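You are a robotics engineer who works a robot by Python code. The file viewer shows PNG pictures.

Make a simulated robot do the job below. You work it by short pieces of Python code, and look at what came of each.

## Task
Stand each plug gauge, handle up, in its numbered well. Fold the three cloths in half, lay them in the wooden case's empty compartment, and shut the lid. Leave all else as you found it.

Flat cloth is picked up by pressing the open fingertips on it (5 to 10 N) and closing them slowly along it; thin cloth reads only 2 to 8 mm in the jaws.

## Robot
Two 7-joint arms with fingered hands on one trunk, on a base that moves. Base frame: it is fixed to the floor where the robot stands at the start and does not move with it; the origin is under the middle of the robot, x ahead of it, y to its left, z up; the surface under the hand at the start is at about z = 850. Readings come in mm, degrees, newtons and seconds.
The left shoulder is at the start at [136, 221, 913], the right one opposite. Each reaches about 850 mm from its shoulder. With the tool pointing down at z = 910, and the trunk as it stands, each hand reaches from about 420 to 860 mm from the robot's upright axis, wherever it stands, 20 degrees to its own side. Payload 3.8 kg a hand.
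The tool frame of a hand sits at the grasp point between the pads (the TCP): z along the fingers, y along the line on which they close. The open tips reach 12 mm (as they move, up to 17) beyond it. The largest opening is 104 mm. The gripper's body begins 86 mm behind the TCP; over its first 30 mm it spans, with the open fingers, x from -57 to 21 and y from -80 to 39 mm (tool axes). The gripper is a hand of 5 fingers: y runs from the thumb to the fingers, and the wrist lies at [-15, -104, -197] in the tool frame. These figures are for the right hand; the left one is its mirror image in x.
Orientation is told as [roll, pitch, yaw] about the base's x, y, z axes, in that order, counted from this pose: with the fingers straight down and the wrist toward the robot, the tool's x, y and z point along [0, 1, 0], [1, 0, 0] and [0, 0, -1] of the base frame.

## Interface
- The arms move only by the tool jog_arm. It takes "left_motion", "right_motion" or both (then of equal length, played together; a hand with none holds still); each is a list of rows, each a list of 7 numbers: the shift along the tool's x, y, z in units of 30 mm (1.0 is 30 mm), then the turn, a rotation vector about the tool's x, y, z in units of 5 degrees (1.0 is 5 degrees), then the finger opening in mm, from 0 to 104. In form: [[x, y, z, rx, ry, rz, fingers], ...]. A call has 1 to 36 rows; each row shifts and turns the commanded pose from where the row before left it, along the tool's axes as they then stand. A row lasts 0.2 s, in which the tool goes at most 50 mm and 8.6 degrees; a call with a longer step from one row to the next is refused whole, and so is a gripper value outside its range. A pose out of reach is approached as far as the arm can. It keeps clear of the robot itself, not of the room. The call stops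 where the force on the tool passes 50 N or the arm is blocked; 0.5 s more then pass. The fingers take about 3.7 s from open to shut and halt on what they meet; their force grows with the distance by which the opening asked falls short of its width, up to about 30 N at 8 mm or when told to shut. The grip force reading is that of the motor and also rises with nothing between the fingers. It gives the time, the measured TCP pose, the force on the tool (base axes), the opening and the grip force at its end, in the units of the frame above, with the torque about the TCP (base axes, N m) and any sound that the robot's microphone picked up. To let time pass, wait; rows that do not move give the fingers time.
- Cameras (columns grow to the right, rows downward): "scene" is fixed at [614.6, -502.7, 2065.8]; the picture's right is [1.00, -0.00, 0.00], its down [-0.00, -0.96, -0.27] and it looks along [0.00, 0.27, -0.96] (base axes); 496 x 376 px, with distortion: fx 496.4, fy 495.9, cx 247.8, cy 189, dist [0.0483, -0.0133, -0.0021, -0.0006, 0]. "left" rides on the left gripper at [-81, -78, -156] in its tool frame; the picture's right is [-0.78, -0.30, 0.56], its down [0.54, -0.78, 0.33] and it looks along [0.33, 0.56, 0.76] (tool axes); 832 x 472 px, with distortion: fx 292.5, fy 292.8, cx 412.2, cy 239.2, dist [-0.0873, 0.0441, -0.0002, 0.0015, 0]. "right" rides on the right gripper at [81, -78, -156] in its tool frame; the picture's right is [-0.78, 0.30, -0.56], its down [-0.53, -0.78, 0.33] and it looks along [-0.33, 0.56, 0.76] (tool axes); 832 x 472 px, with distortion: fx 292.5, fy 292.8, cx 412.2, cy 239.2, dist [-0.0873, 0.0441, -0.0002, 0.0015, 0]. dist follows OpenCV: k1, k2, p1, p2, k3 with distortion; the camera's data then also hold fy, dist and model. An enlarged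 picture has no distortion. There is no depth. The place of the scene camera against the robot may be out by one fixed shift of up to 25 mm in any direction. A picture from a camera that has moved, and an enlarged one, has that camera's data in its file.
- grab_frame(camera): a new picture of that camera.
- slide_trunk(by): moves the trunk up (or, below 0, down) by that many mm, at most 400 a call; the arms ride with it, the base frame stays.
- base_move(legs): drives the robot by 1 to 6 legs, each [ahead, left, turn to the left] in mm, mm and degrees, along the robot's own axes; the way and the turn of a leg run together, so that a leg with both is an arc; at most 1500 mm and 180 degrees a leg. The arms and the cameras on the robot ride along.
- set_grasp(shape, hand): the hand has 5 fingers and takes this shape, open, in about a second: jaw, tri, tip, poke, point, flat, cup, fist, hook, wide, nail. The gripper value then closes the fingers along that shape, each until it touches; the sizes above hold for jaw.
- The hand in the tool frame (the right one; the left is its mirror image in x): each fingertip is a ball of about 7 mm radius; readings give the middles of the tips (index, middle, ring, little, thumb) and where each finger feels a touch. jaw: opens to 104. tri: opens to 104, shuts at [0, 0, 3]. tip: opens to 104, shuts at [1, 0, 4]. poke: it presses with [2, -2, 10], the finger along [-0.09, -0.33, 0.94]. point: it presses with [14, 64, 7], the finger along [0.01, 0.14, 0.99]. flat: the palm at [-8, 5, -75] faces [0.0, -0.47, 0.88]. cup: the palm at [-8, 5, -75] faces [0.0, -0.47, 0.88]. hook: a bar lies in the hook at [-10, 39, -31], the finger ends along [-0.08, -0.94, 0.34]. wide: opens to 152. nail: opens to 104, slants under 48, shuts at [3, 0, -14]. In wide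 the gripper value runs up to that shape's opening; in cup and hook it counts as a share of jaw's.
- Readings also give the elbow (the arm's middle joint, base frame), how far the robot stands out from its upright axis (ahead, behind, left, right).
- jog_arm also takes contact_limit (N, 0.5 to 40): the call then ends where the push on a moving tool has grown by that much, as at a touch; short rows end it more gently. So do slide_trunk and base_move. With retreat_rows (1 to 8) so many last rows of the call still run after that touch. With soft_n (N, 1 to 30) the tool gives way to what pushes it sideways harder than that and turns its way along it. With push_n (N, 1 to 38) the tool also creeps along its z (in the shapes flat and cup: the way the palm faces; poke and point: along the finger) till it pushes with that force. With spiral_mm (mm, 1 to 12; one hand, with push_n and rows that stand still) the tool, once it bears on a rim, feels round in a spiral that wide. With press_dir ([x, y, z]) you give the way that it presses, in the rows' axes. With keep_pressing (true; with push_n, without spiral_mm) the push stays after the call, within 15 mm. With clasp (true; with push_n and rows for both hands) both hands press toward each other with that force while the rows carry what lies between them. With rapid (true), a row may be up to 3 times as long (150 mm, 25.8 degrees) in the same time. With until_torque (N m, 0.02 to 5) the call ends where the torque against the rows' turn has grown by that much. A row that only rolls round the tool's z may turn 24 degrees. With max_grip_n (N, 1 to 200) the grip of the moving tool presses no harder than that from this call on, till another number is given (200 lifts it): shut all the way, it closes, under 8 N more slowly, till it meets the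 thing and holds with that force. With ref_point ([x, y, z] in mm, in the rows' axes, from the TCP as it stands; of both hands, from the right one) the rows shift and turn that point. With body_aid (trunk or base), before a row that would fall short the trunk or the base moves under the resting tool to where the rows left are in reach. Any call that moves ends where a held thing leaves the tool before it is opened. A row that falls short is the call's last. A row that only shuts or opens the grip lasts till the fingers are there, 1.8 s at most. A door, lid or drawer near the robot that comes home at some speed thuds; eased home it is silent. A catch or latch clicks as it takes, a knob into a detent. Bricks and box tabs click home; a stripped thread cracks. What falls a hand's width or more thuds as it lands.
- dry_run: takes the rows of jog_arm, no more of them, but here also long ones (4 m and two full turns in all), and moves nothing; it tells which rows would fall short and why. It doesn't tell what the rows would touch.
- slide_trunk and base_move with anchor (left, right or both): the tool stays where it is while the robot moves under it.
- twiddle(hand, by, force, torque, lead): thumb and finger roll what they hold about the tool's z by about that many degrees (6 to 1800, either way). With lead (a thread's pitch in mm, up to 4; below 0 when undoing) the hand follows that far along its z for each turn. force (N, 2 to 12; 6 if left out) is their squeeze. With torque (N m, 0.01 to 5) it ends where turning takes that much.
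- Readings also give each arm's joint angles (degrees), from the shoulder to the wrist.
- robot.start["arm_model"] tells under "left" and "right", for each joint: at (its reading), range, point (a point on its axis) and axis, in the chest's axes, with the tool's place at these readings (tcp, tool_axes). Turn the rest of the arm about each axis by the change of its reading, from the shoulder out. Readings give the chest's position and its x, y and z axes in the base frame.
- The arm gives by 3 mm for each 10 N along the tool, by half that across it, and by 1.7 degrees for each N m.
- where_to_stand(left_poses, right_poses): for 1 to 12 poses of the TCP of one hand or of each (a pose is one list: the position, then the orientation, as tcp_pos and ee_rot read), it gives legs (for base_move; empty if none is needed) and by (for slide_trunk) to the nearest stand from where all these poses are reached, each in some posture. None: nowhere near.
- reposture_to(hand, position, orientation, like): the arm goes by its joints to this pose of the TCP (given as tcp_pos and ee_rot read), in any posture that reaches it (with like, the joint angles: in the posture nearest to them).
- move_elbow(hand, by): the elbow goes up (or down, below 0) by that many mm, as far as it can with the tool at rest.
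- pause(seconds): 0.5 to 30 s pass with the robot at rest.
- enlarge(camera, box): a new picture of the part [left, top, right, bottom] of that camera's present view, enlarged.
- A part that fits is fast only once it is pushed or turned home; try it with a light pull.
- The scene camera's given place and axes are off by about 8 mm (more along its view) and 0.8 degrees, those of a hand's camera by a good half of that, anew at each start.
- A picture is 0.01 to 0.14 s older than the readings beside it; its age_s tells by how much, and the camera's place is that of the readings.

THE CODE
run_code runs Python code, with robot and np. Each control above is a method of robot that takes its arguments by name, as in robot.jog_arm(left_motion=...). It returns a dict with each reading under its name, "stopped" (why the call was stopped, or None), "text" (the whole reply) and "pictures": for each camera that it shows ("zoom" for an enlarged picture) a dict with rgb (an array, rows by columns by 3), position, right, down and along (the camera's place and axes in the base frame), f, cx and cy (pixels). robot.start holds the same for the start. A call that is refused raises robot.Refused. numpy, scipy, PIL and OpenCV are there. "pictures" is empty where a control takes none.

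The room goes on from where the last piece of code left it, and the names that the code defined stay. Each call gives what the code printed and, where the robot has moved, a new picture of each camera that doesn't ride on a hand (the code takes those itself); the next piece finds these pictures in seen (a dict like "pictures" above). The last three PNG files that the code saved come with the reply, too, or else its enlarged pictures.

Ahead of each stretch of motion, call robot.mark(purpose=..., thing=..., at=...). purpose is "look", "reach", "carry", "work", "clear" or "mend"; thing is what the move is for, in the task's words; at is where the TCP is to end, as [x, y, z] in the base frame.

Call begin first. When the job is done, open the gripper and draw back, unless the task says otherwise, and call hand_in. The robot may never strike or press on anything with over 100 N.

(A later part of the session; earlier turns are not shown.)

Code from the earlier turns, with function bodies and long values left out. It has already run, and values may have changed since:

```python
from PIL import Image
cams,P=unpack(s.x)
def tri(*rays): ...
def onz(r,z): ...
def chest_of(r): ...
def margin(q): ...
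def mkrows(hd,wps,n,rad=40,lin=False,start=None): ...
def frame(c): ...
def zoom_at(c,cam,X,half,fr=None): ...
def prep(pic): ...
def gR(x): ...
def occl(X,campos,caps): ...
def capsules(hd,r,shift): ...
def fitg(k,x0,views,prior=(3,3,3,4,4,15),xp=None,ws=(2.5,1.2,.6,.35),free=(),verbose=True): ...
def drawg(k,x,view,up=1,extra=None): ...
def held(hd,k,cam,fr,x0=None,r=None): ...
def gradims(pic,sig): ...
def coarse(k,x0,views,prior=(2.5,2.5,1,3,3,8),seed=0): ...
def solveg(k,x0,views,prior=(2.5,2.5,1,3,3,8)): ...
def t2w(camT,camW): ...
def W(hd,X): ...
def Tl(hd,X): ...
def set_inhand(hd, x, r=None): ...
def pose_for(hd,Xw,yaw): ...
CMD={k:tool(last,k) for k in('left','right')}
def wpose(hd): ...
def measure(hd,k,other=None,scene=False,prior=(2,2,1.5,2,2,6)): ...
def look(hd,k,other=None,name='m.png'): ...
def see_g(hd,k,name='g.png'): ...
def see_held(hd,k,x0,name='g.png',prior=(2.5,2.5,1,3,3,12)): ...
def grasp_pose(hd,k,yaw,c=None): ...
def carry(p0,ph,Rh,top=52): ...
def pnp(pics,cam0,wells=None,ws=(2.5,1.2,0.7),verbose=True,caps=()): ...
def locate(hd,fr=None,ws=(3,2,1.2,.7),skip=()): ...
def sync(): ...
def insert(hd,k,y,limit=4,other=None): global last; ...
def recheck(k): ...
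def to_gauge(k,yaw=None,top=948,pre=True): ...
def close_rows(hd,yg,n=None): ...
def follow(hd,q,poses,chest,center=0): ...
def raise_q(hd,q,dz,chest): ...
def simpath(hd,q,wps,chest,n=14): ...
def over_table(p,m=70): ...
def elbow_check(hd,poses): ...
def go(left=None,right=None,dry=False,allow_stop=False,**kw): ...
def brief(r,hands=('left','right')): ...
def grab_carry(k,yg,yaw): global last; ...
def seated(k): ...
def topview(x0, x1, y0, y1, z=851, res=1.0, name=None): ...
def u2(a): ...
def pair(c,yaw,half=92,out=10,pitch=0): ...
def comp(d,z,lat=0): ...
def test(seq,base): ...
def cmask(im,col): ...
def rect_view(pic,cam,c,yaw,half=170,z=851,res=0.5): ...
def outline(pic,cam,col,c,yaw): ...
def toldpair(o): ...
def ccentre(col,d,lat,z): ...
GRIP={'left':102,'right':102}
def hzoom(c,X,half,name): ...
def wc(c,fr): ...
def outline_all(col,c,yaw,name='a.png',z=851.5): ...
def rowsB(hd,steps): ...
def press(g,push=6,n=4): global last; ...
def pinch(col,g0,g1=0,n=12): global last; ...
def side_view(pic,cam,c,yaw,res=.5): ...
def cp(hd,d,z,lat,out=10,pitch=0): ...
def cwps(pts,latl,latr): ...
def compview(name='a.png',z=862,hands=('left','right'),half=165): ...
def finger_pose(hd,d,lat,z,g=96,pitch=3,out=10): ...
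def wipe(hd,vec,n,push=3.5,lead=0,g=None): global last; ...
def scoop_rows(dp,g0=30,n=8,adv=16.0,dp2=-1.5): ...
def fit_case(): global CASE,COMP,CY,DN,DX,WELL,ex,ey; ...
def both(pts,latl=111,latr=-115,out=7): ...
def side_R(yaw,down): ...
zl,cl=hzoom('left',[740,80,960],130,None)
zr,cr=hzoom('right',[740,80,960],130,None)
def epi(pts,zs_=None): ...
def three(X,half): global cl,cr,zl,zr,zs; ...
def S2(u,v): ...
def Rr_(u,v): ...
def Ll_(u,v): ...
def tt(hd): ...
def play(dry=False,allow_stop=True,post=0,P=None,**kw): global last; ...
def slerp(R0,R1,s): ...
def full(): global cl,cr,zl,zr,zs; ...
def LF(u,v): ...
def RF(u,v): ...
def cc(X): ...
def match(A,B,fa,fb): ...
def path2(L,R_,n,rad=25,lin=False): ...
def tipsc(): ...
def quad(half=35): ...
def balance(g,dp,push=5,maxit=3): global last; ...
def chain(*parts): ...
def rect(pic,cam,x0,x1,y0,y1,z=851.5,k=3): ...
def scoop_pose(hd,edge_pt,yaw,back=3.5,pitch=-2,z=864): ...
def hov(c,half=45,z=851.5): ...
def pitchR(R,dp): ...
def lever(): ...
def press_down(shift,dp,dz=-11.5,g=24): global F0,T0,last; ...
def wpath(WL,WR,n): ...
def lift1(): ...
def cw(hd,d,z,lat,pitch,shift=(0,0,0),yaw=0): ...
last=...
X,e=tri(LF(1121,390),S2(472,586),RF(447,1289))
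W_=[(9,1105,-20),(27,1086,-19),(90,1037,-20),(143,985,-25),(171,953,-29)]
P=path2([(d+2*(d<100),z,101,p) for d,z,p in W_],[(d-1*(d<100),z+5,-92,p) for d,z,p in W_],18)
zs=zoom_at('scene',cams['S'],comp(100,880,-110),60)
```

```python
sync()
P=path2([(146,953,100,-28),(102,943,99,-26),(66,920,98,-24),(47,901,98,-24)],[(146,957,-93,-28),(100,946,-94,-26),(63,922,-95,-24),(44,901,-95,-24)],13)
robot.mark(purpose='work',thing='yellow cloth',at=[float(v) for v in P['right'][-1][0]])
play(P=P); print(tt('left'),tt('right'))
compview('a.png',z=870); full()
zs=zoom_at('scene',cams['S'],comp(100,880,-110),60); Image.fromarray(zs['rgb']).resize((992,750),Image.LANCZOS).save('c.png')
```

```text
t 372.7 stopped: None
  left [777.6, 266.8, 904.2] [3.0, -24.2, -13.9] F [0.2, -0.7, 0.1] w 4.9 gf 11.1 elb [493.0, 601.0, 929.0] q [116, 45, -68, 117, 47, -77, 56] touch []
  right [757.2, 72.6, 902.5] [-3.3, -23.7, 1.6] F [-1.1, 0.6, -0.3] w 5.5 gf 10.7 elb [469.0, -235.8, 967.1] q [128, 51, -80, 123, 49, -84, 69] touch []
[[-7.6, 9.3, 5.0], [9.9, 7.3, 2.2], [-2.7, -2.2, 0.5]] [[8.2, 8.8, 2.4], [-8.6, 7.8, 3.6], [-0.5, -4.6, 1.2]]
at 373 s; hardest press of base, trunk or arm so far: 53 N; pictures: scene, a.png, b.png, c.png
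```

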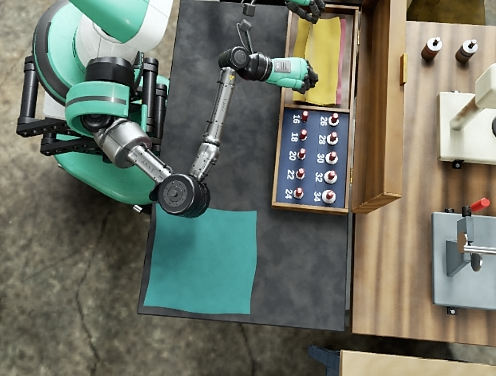

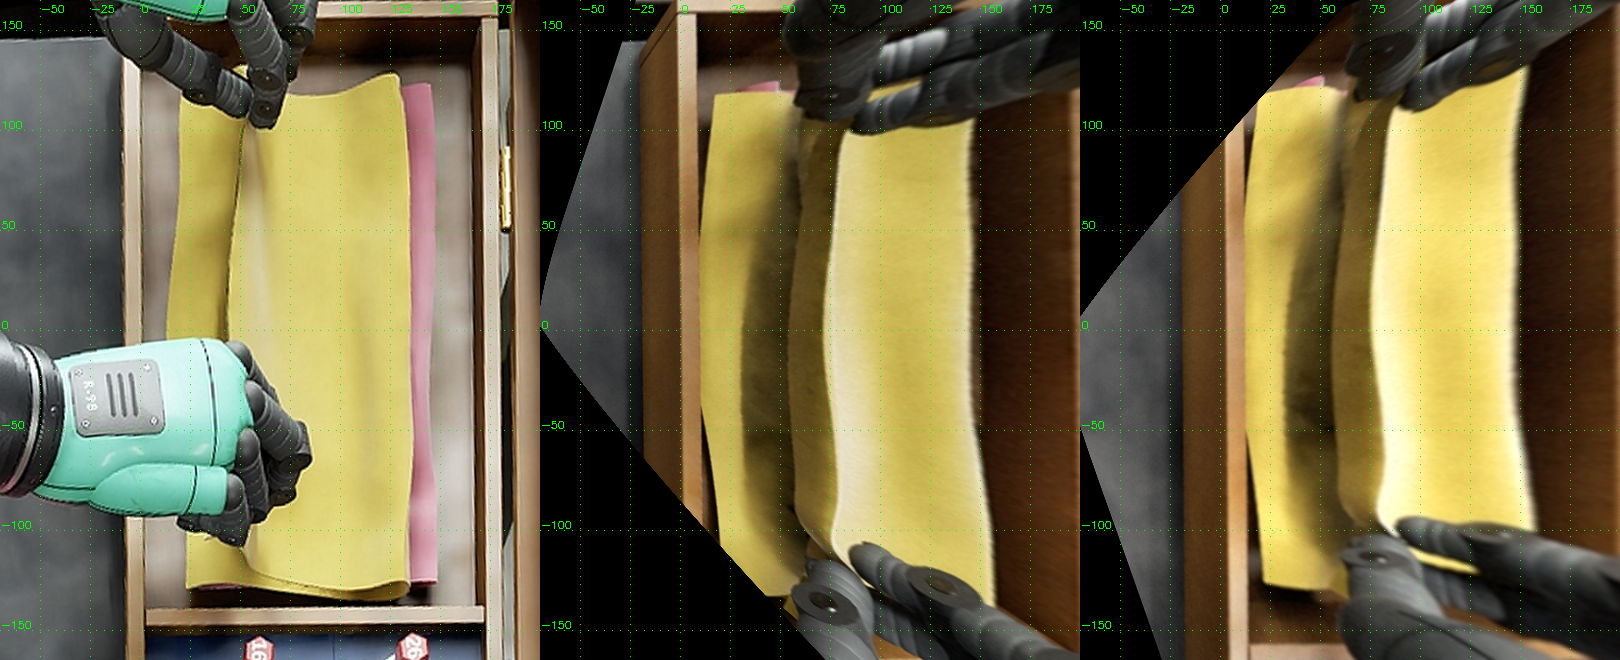

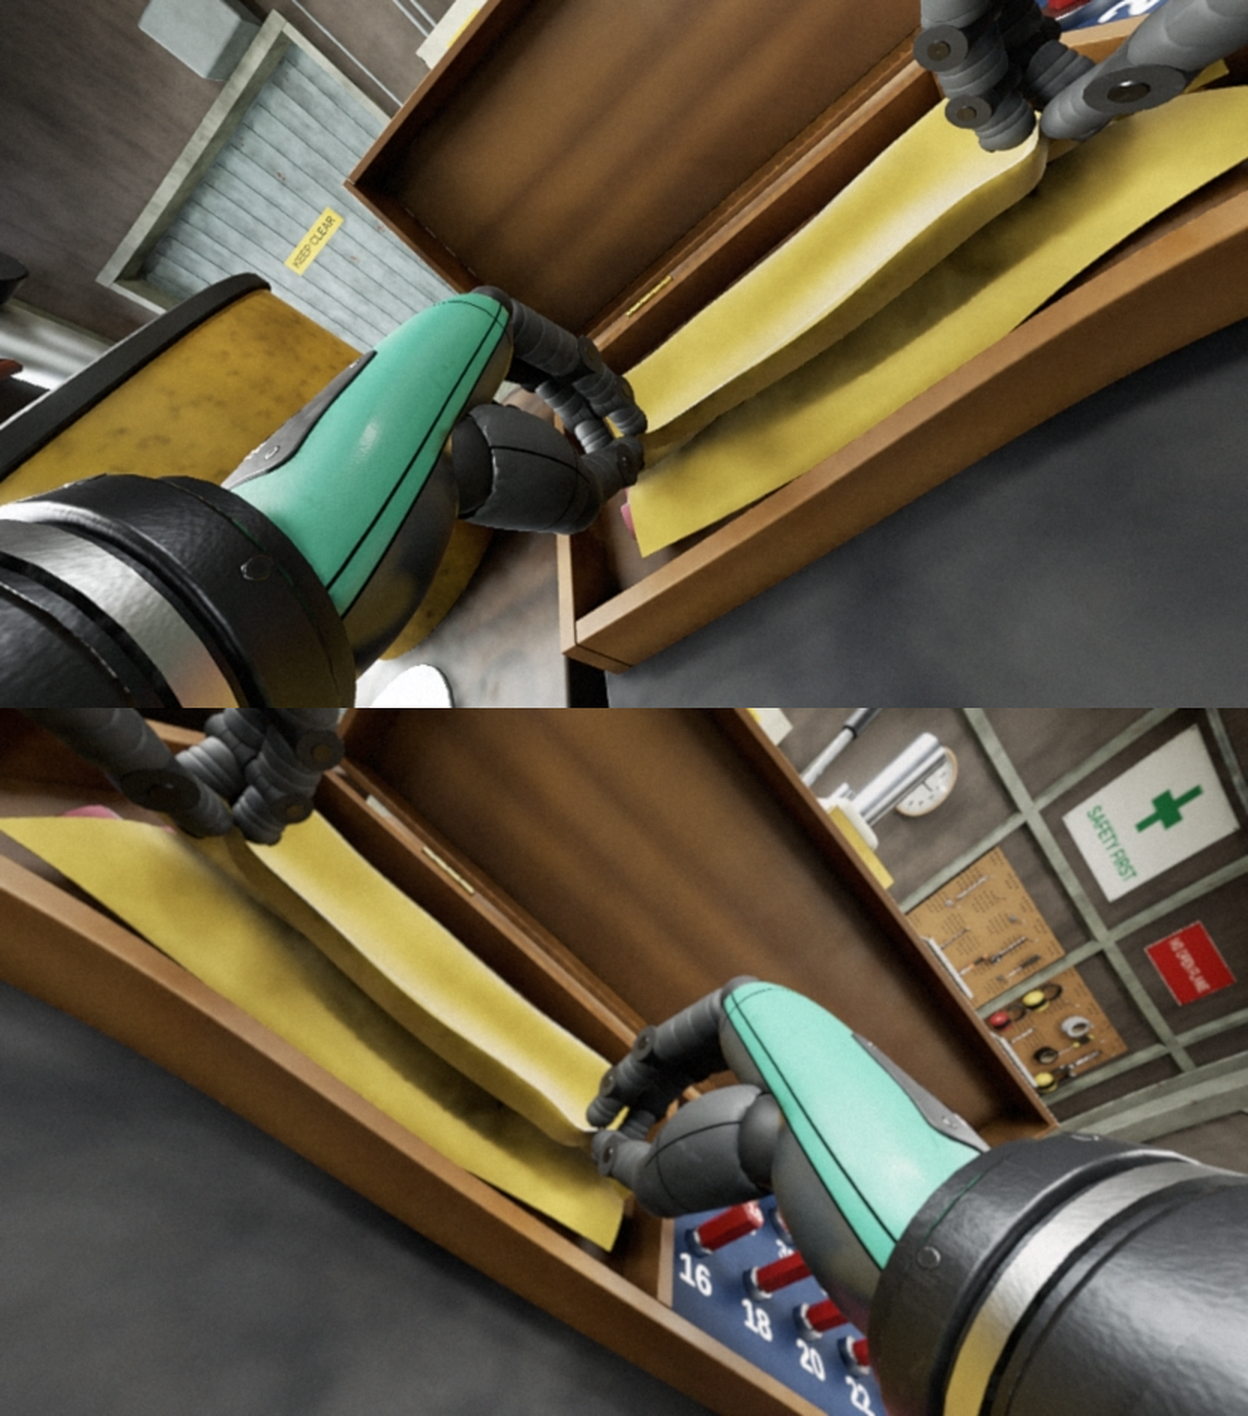

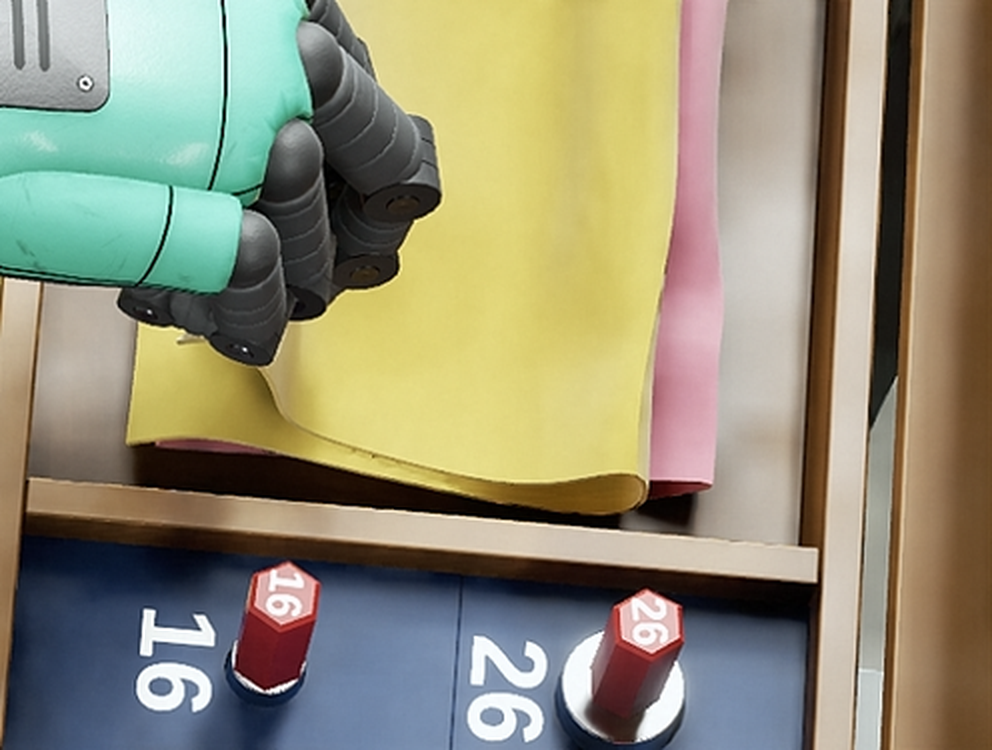

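```python
sync()
P=chain(([(51,893,99,-20)],[(49,893,-95,-20)],3),('grip',28),([(46,915,99,-20,28),(10,950,98,-14,28),(-70,985,97,-4,28)],[(44,915,-95,-20,28),(10,950,-96,-14,28),(-70,985,-100,-4,28)],10))
robot.mark(purpose='clear',thing='yellow cloth',at=[float(v) for v in P['right'][-1][0]])
play(P=P); compview('a.png',z=872); full()
zs=zoom_at('scene',cams['S'],comp(80,880,-100),70); Image.fromarray(zs['rgb']).resize((992,750),Image.LANCZOS).save('c.png')
```

```text
t 376.6 stopped: None
  left [660.7, 278.8, 988.4] [0.5, -3.8, -13.3] F [0.5, -0.3, 0.1] w 29.1 gf 0.1 elb [497.0, 582.9, 989.0] q [130, 40, -57, 112, 80, -104, 54] touch []
  right [644.1, 82.4, 985.8] [-0.4, -4.3, 0.9] F [-0.6, -0.2, 0.1] w 29.4 gf 0.1 elb [467.0, -218.3, 1020.1] q [140, 46, -67, 117, 84, -104, 67] touch []
at 377 s; hardest press of base, trunk or arm so far: 53 N; pictures: scene, a.png, b.png, c.png
```

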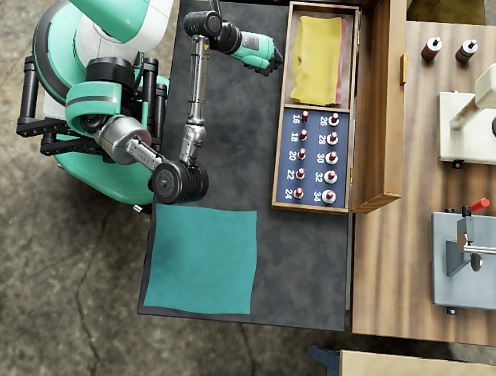

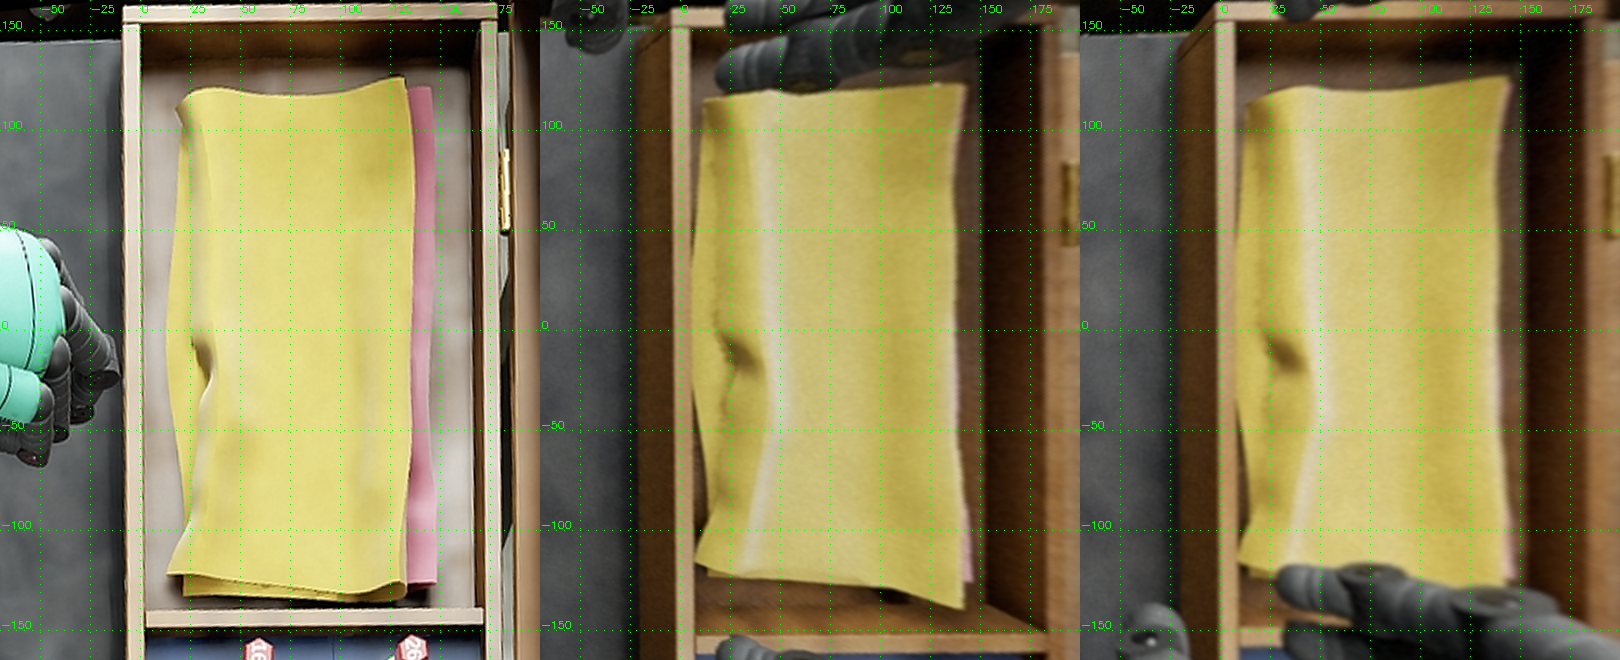

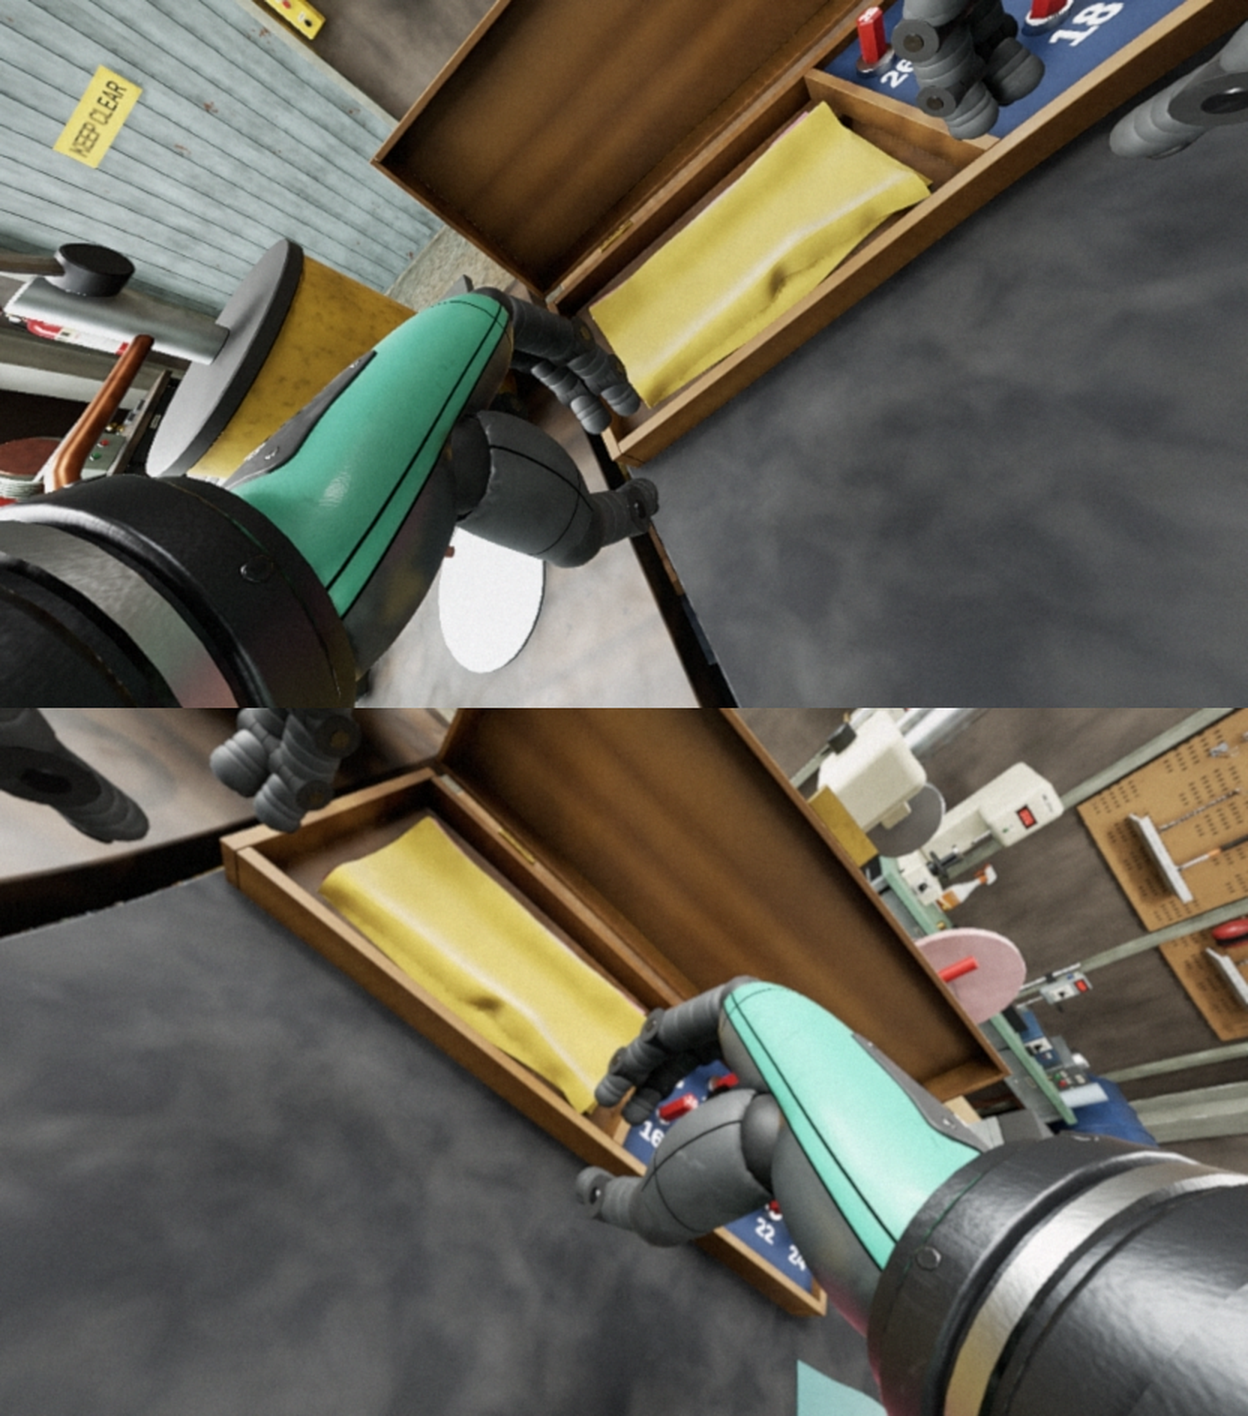

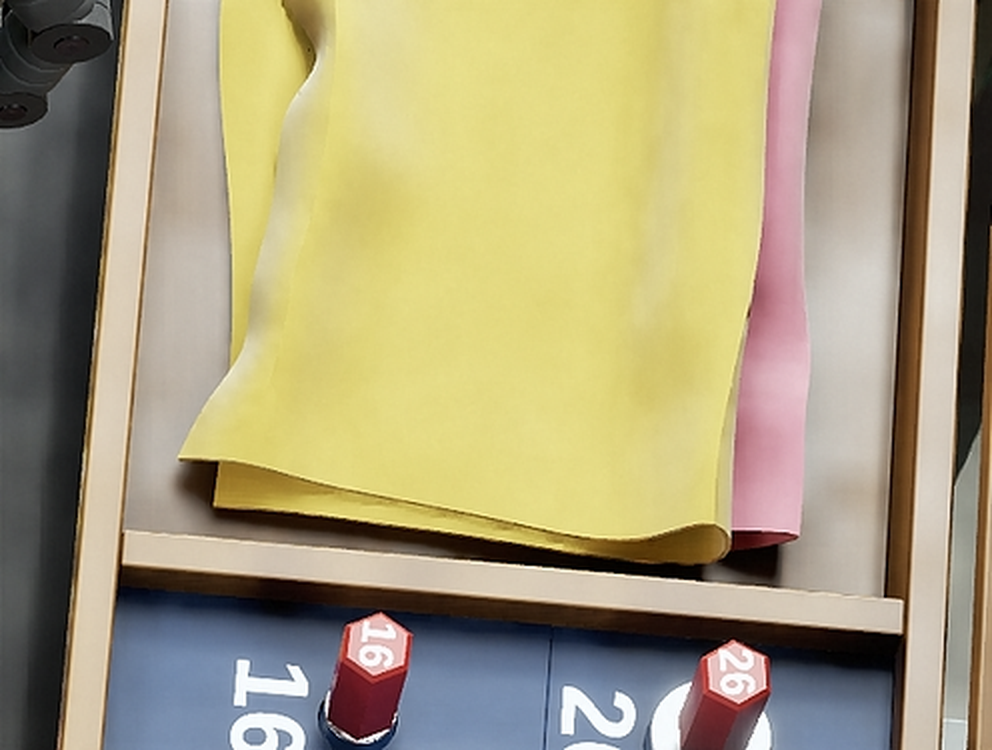

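```python
three(comp(30,878,-10),55)
TL=scoop_pose('left',(388.2,-245),-6,back=7); TR=scoop_pose('right',(371.8,-450),-4,back=6.5); print(TL[0],TR[0],np.linalg.norm(TL[0]-TR[0]))
ch=chest_of(last); bx0,by0,_=last['robot x, y, heading']
for bx,by in ((-60,-360),(-75,-365),(-90,-365)):
    sh=np.array([bx-bx0,by-by0,0.]); out=[]
    for hd,(p,R) in(('left',TL),('right',TR)):
        poses=mkrows(hd,[(p-sh+[0,0,40],R),(p-sh,R)],10)[1]
        o=follow(hd,np.array(last[hd+'_joint angles']),poses,ch); q,e,el=o[-1]; out.append('%s e%.0f m%.0f elb %s q4 %.0f'%(hd,e,margin(q),(el+sh).round(),q[3]))
    print(bx,by,out)
print(last['stands out'],last['left_elbow'],last['right_elbow'])
```

```text
[ 400.4 -246.3  864. ] [ 384.6 -450.9  864. ] 205.2212449356667
-60 -360 ['left e0 m4 elb [261.  85. 937.] q4 140', 'right e0 m5 elb [ 277. -780.  988.] q4 139']
-75 -365 ['left e0 m7 elb [244.  82. 934.] q4 137', 'right e0 m8 elb [ 267. -780.  987.] q4 136']
-90 -365 ['left e0 m9 elb [232.  79. 933.] q4 135', 'right e0 m10 elb [ 254. -779.  985.] q4 134']
[590.0, 390.0, 470.0, 480.0] [497.0, 582.9, 989.0] [467.0, -218.3, 1020.1]
at 377 s; hardest press of base, trunk or arm so far: 53 N; pictures: a.png, b.png
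```

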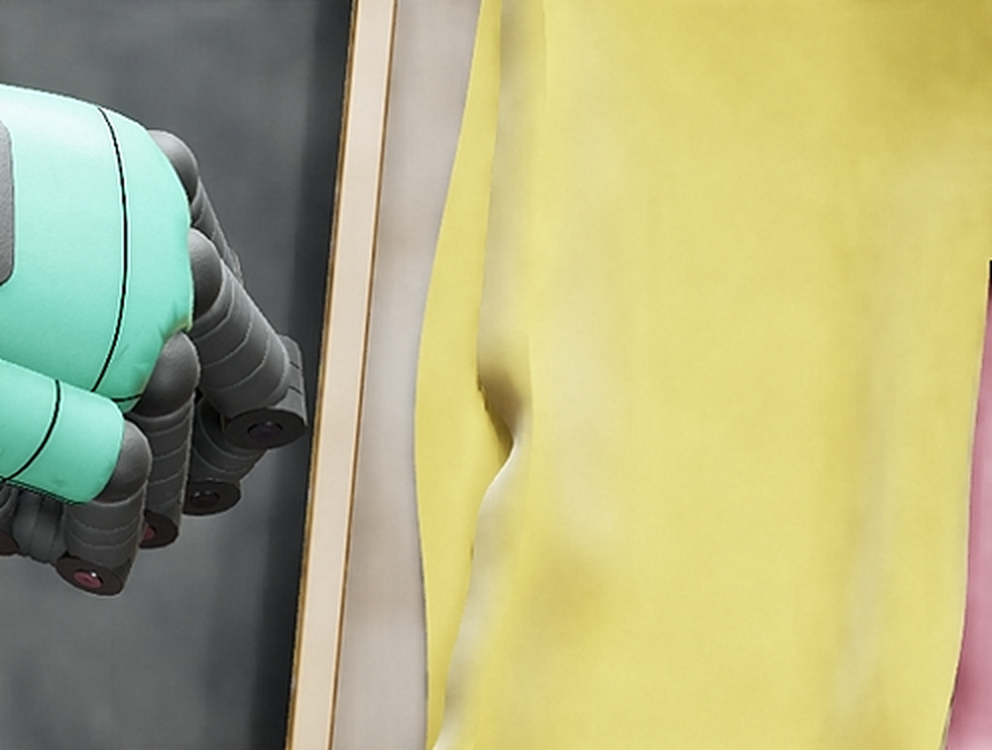

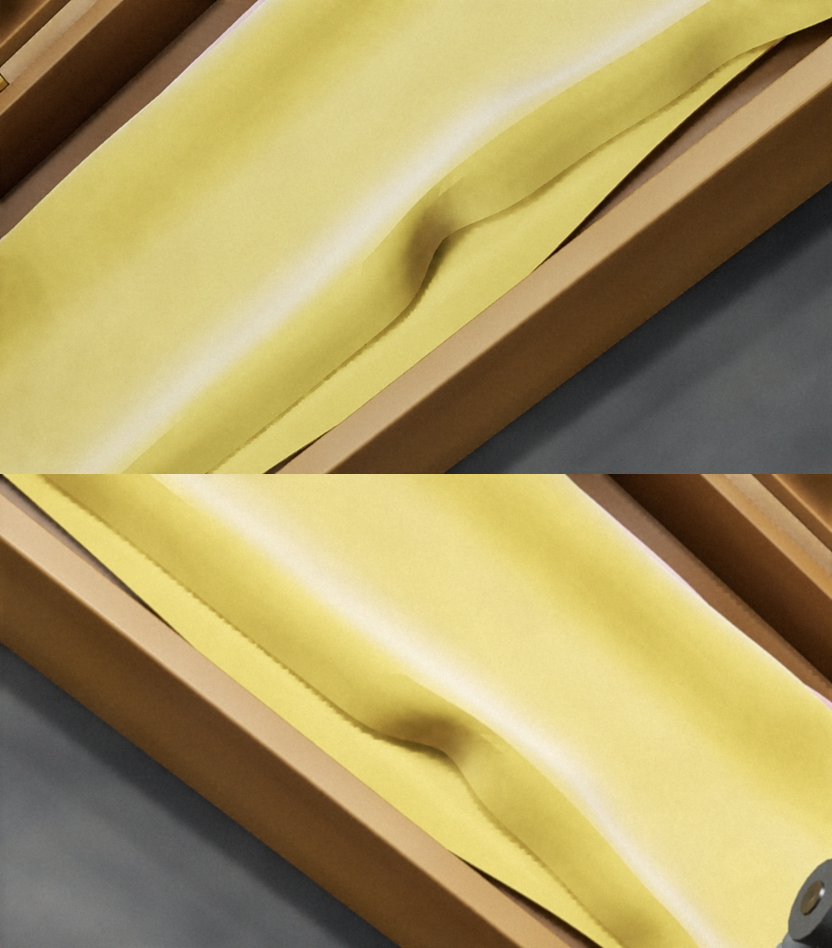

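```python
TL=scoop_pose('left',(388.2,-245.5),-6,back=5-3.2,pitch=-1.2); TR=scoop_pose('right',(371.8,-449.5),-4,back=6-3.2,pitch=-1.0)
robot.mark(purpose='reach',thing='teal cloth',at=[float(v) for v in TR[0]])
last=robot.base_move(legs=[[-208,-558,0]]); sync(); brief(last); print(last['robot x, y, heading'])
if not last['stopped']:
    wl=[(Tl('left',TL[0]+[8,0,45]),TL[1],30),(Tl('left',TL[0]+[0,0,14]),TL[1],30)]; wr=[(Tl('right',TR[0]+[8,0,45]),TR[1],30),(Tl('right',TR[0]+[0,0,14]),TR[1],30)]
    if go(left=wl,right=wr,n=8,dry=True):
        go(left=wl,right=wr,n=8); hov(None)
```

```text
t 384.5 stopped: stopped in leg 1: the robot was blocked (the scanner: something stands in the base's way); the commanded pose is now the measured one
  left [459.5, -271.6, 988.1] [0.6, -3.8, -13.2] F [0.9, -0.2, 0.0] w 29.1 gf 0.0 elb [294.8, 32.0, 989.1] q [130, 40, -57, 112, 80, -104, 54] touch []
  right [442.7, -468.8, 985.9] [-0.4, -4.2, 1.0] F [-0.8, -0.4, -0.1] w 29.4 gf 0.1 elb [267.2, -769.1, 1020.0] q [140, 46, -67, 117, 84, -104, 67] touch []
  # stops so far: 3
[-67.4, -357.9, 0.2]
at 385 s; hardest press of base, trunk or arm so far: 53 N; pictures: scene
```

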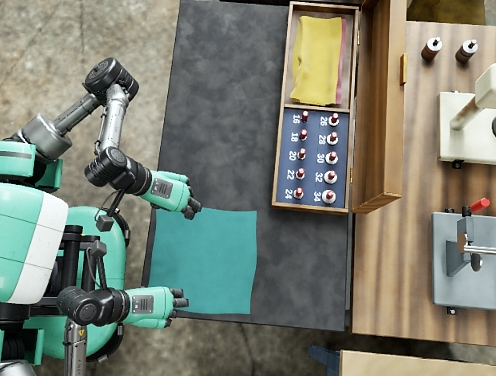

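```python
print(last['text'][:600])
robot.mark(purpose='reach',thing='teal cloth',at=[float(v) for v in TR[0]])
wl=[(Tl('left',TL[0]+[8,0,45]),TL[1],30),(Tl('left',TL[0]+[0,0,14]),TL[1],30)]; wr=[(Tl('right',TR[0]+[8,0,45]),TR[1],30),(Tl('right',TR[0]+[0,0,14]),TR[1],30)]
if go(left=wl,right=wr,n=8,dry=True):
    go(left=wl,right=wr,n=8); hov(None)
```

```text
clock: 384.5
left_tcp_pos: [459.5, -271.6, 988.1]
left_ee_rot: [0.6, -3.8, -13.2]
left_contact_force: [0.9, -0.2, 0.0]
left_wrist_torque: [0.02, 0.12, -0.01]
left_width: 29.1
left_finger_force: 0.0
left_shape: tri
left_fingertips: [[-8.6, 21.4, 3.5], [9.0, 22.1, 3.2], [24.9, -6.9, -54.9], [36.8, -7.2, -62.4], [0.0, -22.1, 3.1]]
left_joint angles: [129.7, 40.1, -56.8, 112.4, 79.8, -103.6, 54.4]
left_elbow: [294.8, 32.0, 989.1]
right_tcp_pos: [442.7, -468.8, 985.9]
right_ee_rot: [-0.4, -4.2, 1.0]
right_contact_force: [-0.8, -0.4, -0.1]
right_wrist_torque: [0.07, -0.11, 0.02]
right_width: 29.4
ri
n 8 ['every row is in reach']
  sim left elbow min over table 9999 margin 8 err 0.2 end elbow [261.  80. 942.] [ 119.   53.  -59.  136.   78. -102.   71.]
  sim right elbow min over table 9999 margin 8 err 0.2 end elbow [ 271. -778.  992.] [ 134.   48.  -72.  136.   82. -104.   88.]
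t 386.6 stopped: None
  left [400.8, -247.3, 877.1] [-0.1, -1.3, -5.8] F [0.7, -0.1, 0.2] w 30.3 gf 0.0 elb [254.9, 84.0, 953.0] q [123, 54, -63, 136, 79, -100, 72] touch []
  right [385.8, -451.7, 877.9] [-0.1, -1.1, -4.0] F [-0.3, -0.3, 0.3] w 30.9 gf 0.1 elb [264.0, -780.1, 1002.1] q [137, 49, -75, 136, 83, -102, 89] touch []
  # stops so far: 3
   left told-target [-0.4  0.1  0.4]
   right told-target [ 0.1  0.  -0. ]
at 387 s; hardest press of base, trunk or arm so far: 53 N; pictures: scene, a.png
```

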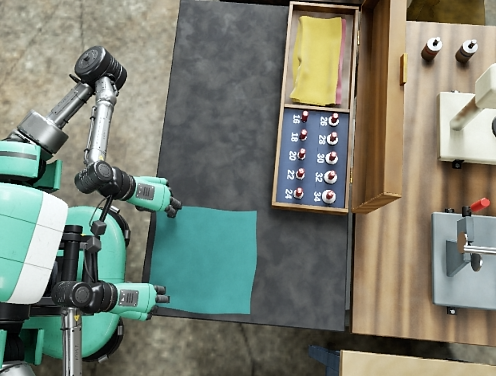

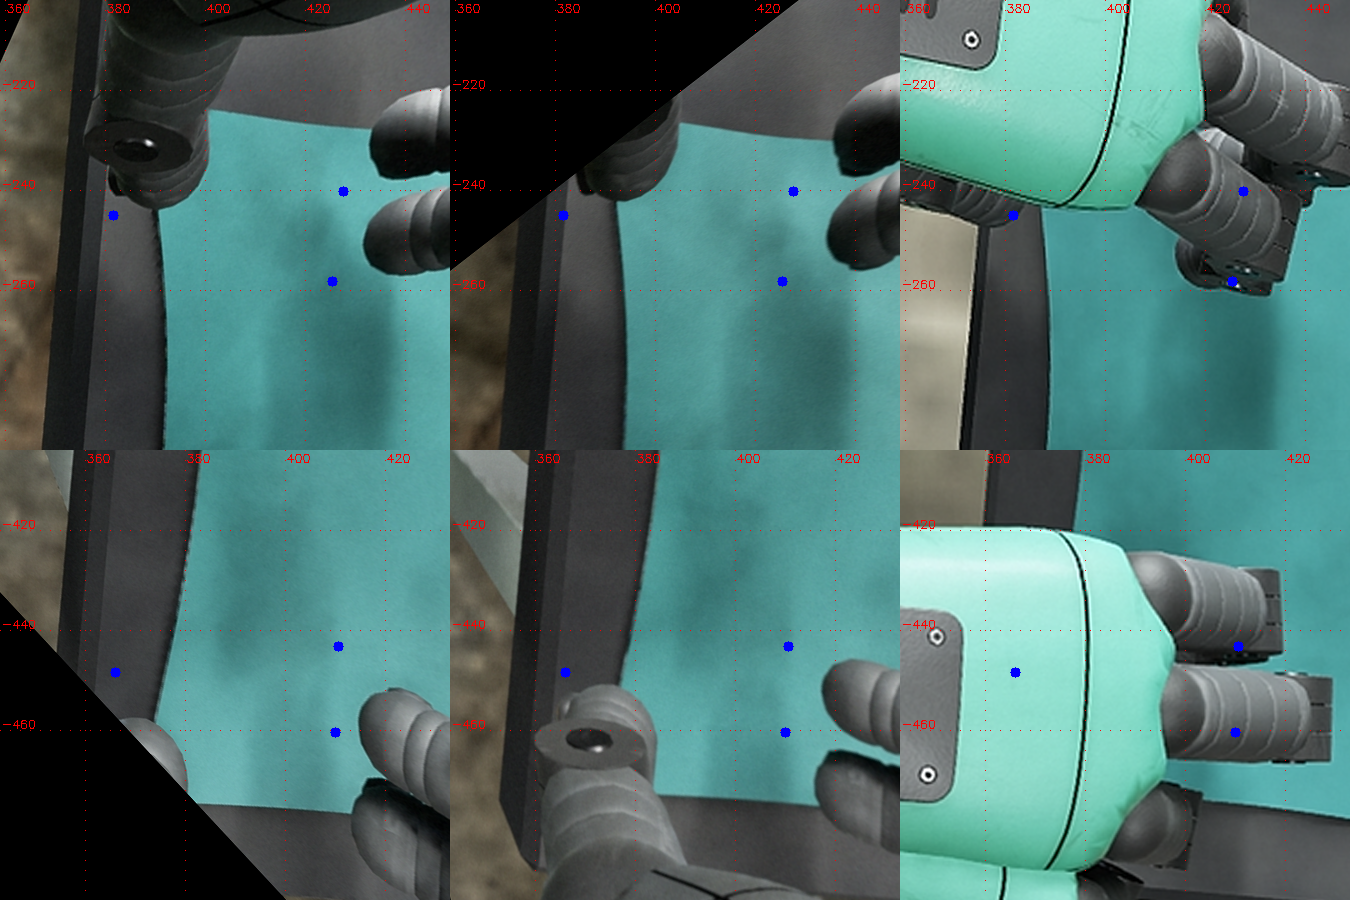

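```python
robot.mark(purpose='reach',thing='teal cloth',at=[float(v) for v in CMD['right'][0]+[6,-2,-13]])
press_down({'left':[4.5,1],'right':[6,-2]},{'left':0,'right':0},dz=-11,g=30); quad()
```

```text
t 387.8 stopped: None
  left [405.9, -246.5, 866.0] [-0.1, -1.3, -5.8] F [0.8, -0.2, 0.2] w 30.3 gf 0.0 elb [254.1, 85.2, 948.1] q [121, 55, -64, 137, 77, -99, 72] touch []
  right [391.9, -453.6, 867.3] [-0.1, -1.0, -3.9] F [-0.6, -0.4, 0.6] w 30.9 gf 0.0 elb [263.9, -783.2, 995.0] q [136, 49, -77, 137, 81, -101, 88] touch []
  # stops so far: 3
t 389.3 stopped: None
  left [405.5, -246.5, 865.8] [-0.2, -1.3, -5.8] F [0.6, 0.1, 6.5] w 28.3 gf 0.1 elb [253.9, 85.9, 947.2] q [121, 55, -64, 137, 77, -98, 72] touch [0, 0, 0, 0, 1]
  right [391.5, -453.9, 863.7] [0.0, -1.0, -4.0] F [-0.7, -0.5, 6.5] w 30.2 gf 0.0 elb [264.9, -783.0, 993.2] q [135, 50, -77, 137, 80, -100, 88] touch [0, 0, 0, 0, 1]
  # stops so far: 3
lever toward thumb {'left': 17, 'right': 16} {'left': 0.12, 'right': -0.01}
at 389 s; hardest press of base, trunk or arm so far: 53 N; pictures: scene, a.png
```

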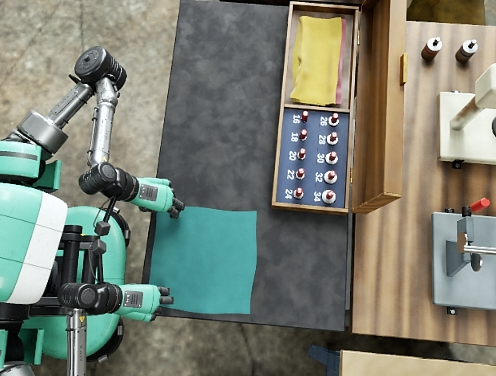

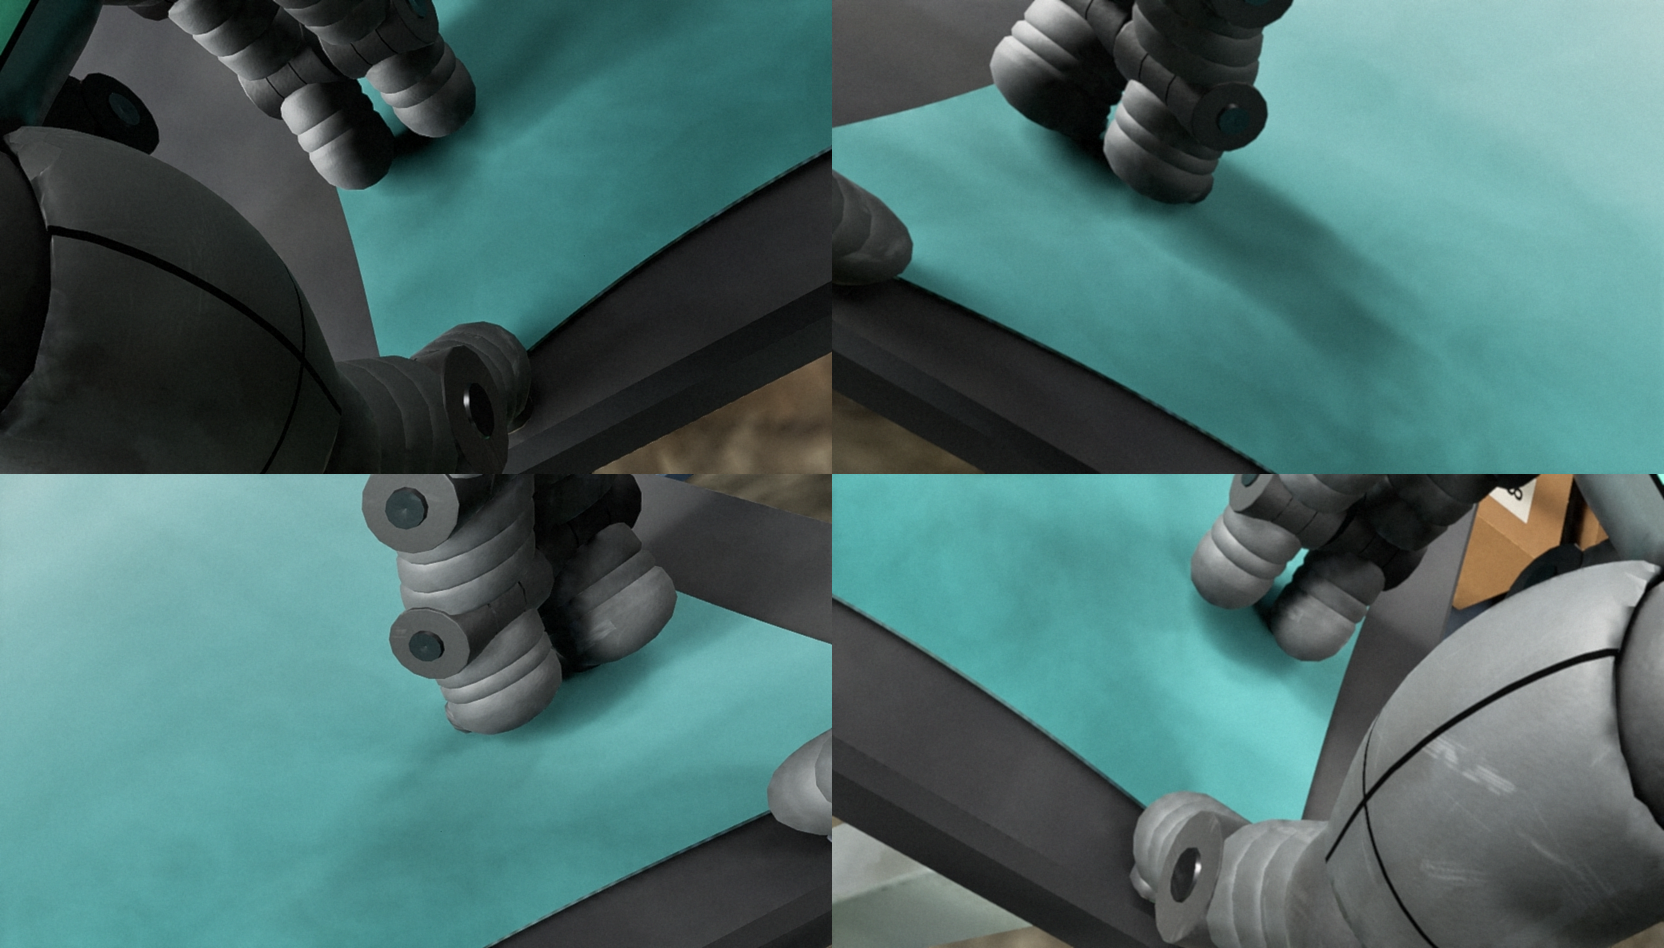

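```python
robot.mark(purpose='reach',thing='teal cloth',at=[float(v) for v in CMD['right'][0]+[16,-1,0]])
last=robot.jog_arm(left_motion=scoop_rows(0.2,30,9,16,-0.8),right_motion=scoop_rows(0.2,30,9,16,-0.8),push_n=6,max_grip_n=11); sync(); GRIP['left']=GRIP['right']=0
brief(last); print(lever()); print(tt('left'),tt('right')); quad()
```

```text
t 392.2 stopped: None
  left [420.0, -247.8, 864.6] [-0.2, -1.7, -6.2] F [-2.6, -1.1, 7.2] w 7.5 gf 10.6 elb [257.0, 83.0, 944.1] q [120, 54, -64, 134, 75, -97, 70] touch []
  right [405.8, -454.7, 862.3] [0.0, -1.7, -4.0] F [-4.8, -0.5, 7.7] w 10.4 gf 11.0 elb [266.0, -783.1, 989.1] q [134, 50, -78, 135, 78, -99, 87] touch []
  # stops so far: 3
{'left': 1, 'right': -4}
[[-8.0, 7.8, 4.0], [10.2, 7.2, 2.1], [-0.4, -5.8, 1.5]] [[7.4, 11.7, 2.8], [-9.8, 7.7, 2.4], [2.4, -4.8, 0.3]]
at 392 s; hardest press of base, trunk or arm so far: 53 N; pictures: scene, a.png
```

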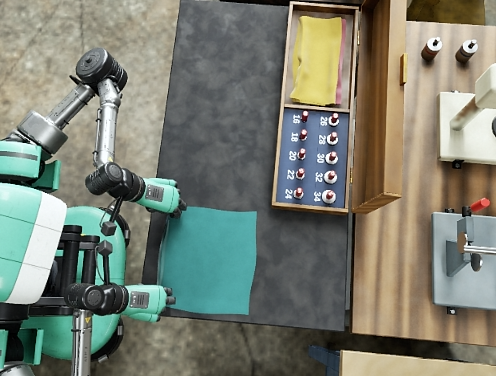

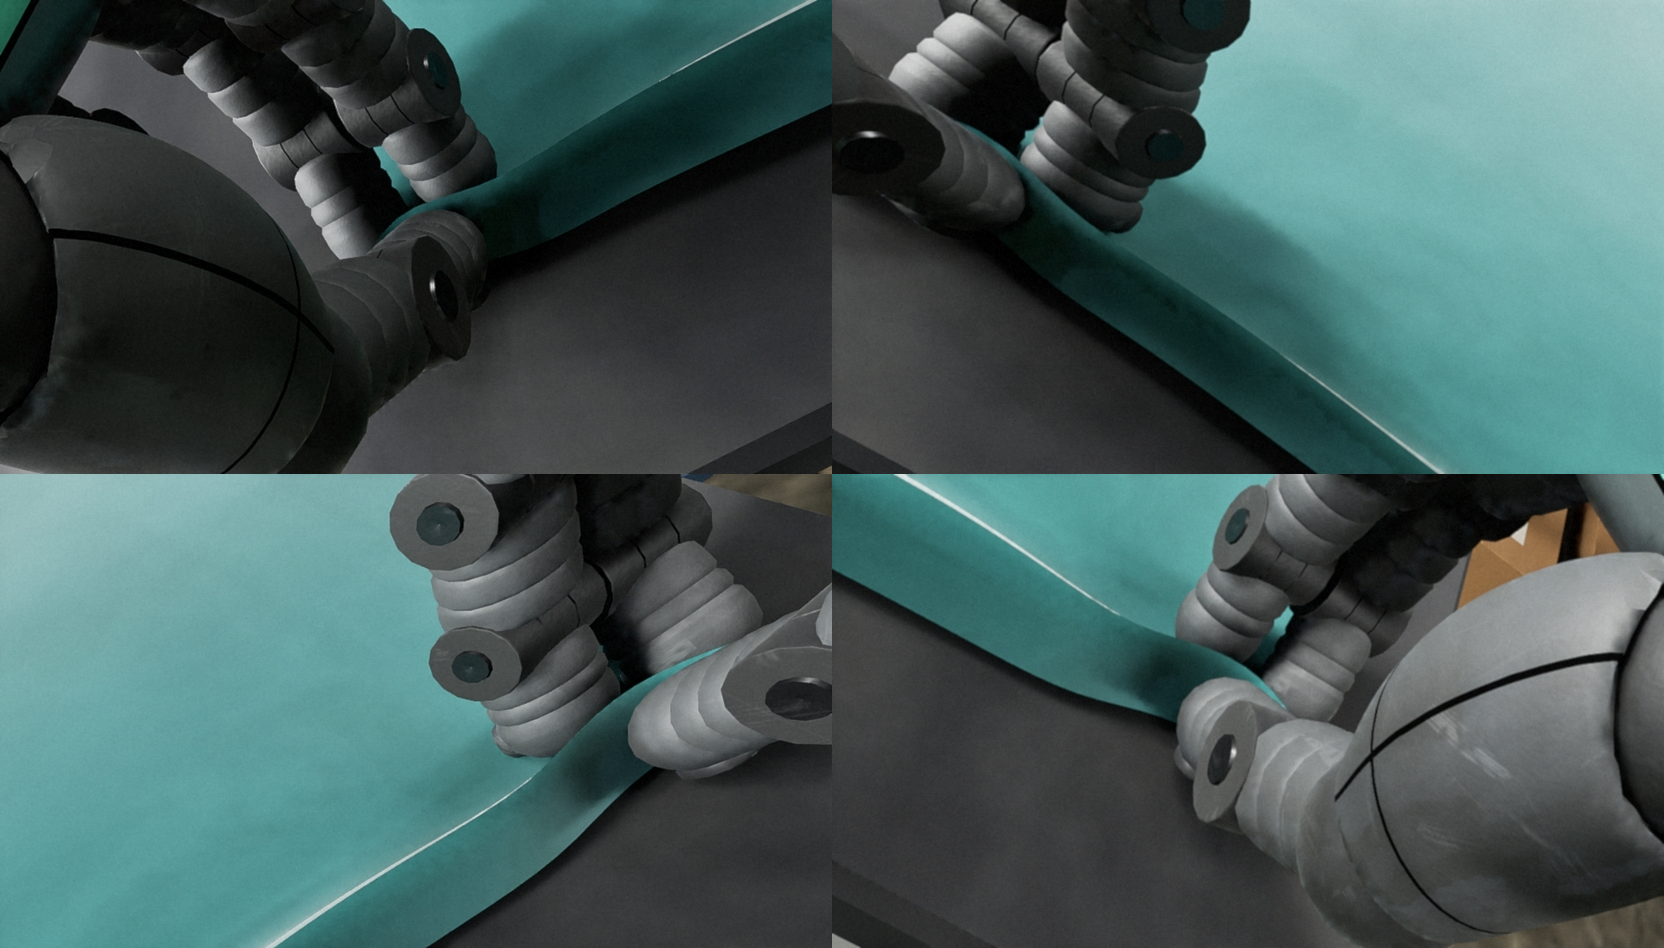

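```python
sync(); bx0,by0,_=last['robot x, y, heading']; sh=np.array([132-bx0,193-by0,0.])
WL=[];WR=[]
for hd,lat,Wp,s_ in(('left',102,WL,1),('right',-99,WR,-1)):
    p0,R0=W(hd,CMD[hd][0]),CMD[hd][1]; p1,R1=cw(hd,8,1138,lat,-20,sh); m=p0*.42+p1*.58; m[2]=1020
    Wp+= [(p0+[0,-s_*1,16],R0),(p0+[20,-s_*2,62],slerp(R0,R1,.2)),(m,slerp(R0,R1,.6)),(p1,R1)]
P=wpath(WL,WR,17); play(P=P,dry=True); print([round(np.linalg.norm(W('left',a[0])-W('right',b[0]))) for a,b in zip(P['left'],P['right'])])
robot.mark(purpose='carry',thing='teal cloth',at=[float(v) for v in P['right'][-1][0]+sh])
play(P=P); print(tt('left'),tt('right')); full()
zs=frame('scene')
m=cmask(zl['rgb'],'teal').mean(),cmask(zr['rgb'],'teal').mean(); print(m)
```

```text
max step 25.1 mm 2.2 deg
['every row is in reach']
  sim left elbow min over table 9999 margin 10 err 0.2 end elbow [ 291.   -5. 1047.] [142.  32. -58.  88.  72. -92.  33.]
  sim right elbow min over table 9999 margin 9 err 0.2 end elbow [ 261. -724. 1082.] [ 154.   35.  -71.   92.   71. -100.   54.]
[204, 203, 202, 201, 200, 200, 200, 201, 201, 201, 200, 200, 200, 199, 199, 199, 199]
t 396.4 stopped: None
  left [536.4, -276.2, 1133.5] [4.7, -21.2, -20.4] F [0.4, -0.6, -0.2] w 4.5 gf 10.5 elb [294.0, -3.9, 1045.1] q [142, 32, -57, 89, 72, -92, 34] touch []
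  right [521.6, -475.4, 1135.6] [-0.9, -21.6, -3.2] F [-0.8, 0.3, -0.5] w 8.8 gf 11.3 elb [266.0, -722.9, 1078.9] q [154, 35, -70, 92, 70, -100, 54] touch []
  # stops so far: 3
[[-7.9, 8.7, 3.9], [10.2, 7.2, 2.1], [-1.0, -4.5, 0.5]] [[7.4, 9.7, 3.4], [-9.8, 7.7, 2.4], [2.1, -3.5, 0.6]]
(np.float64(0.060488306714471966), np.float64(0.07473058588657105))
at 399 s; hardest press of base, trunk or arm so far: 53 N; pictures: scene, b.png
```

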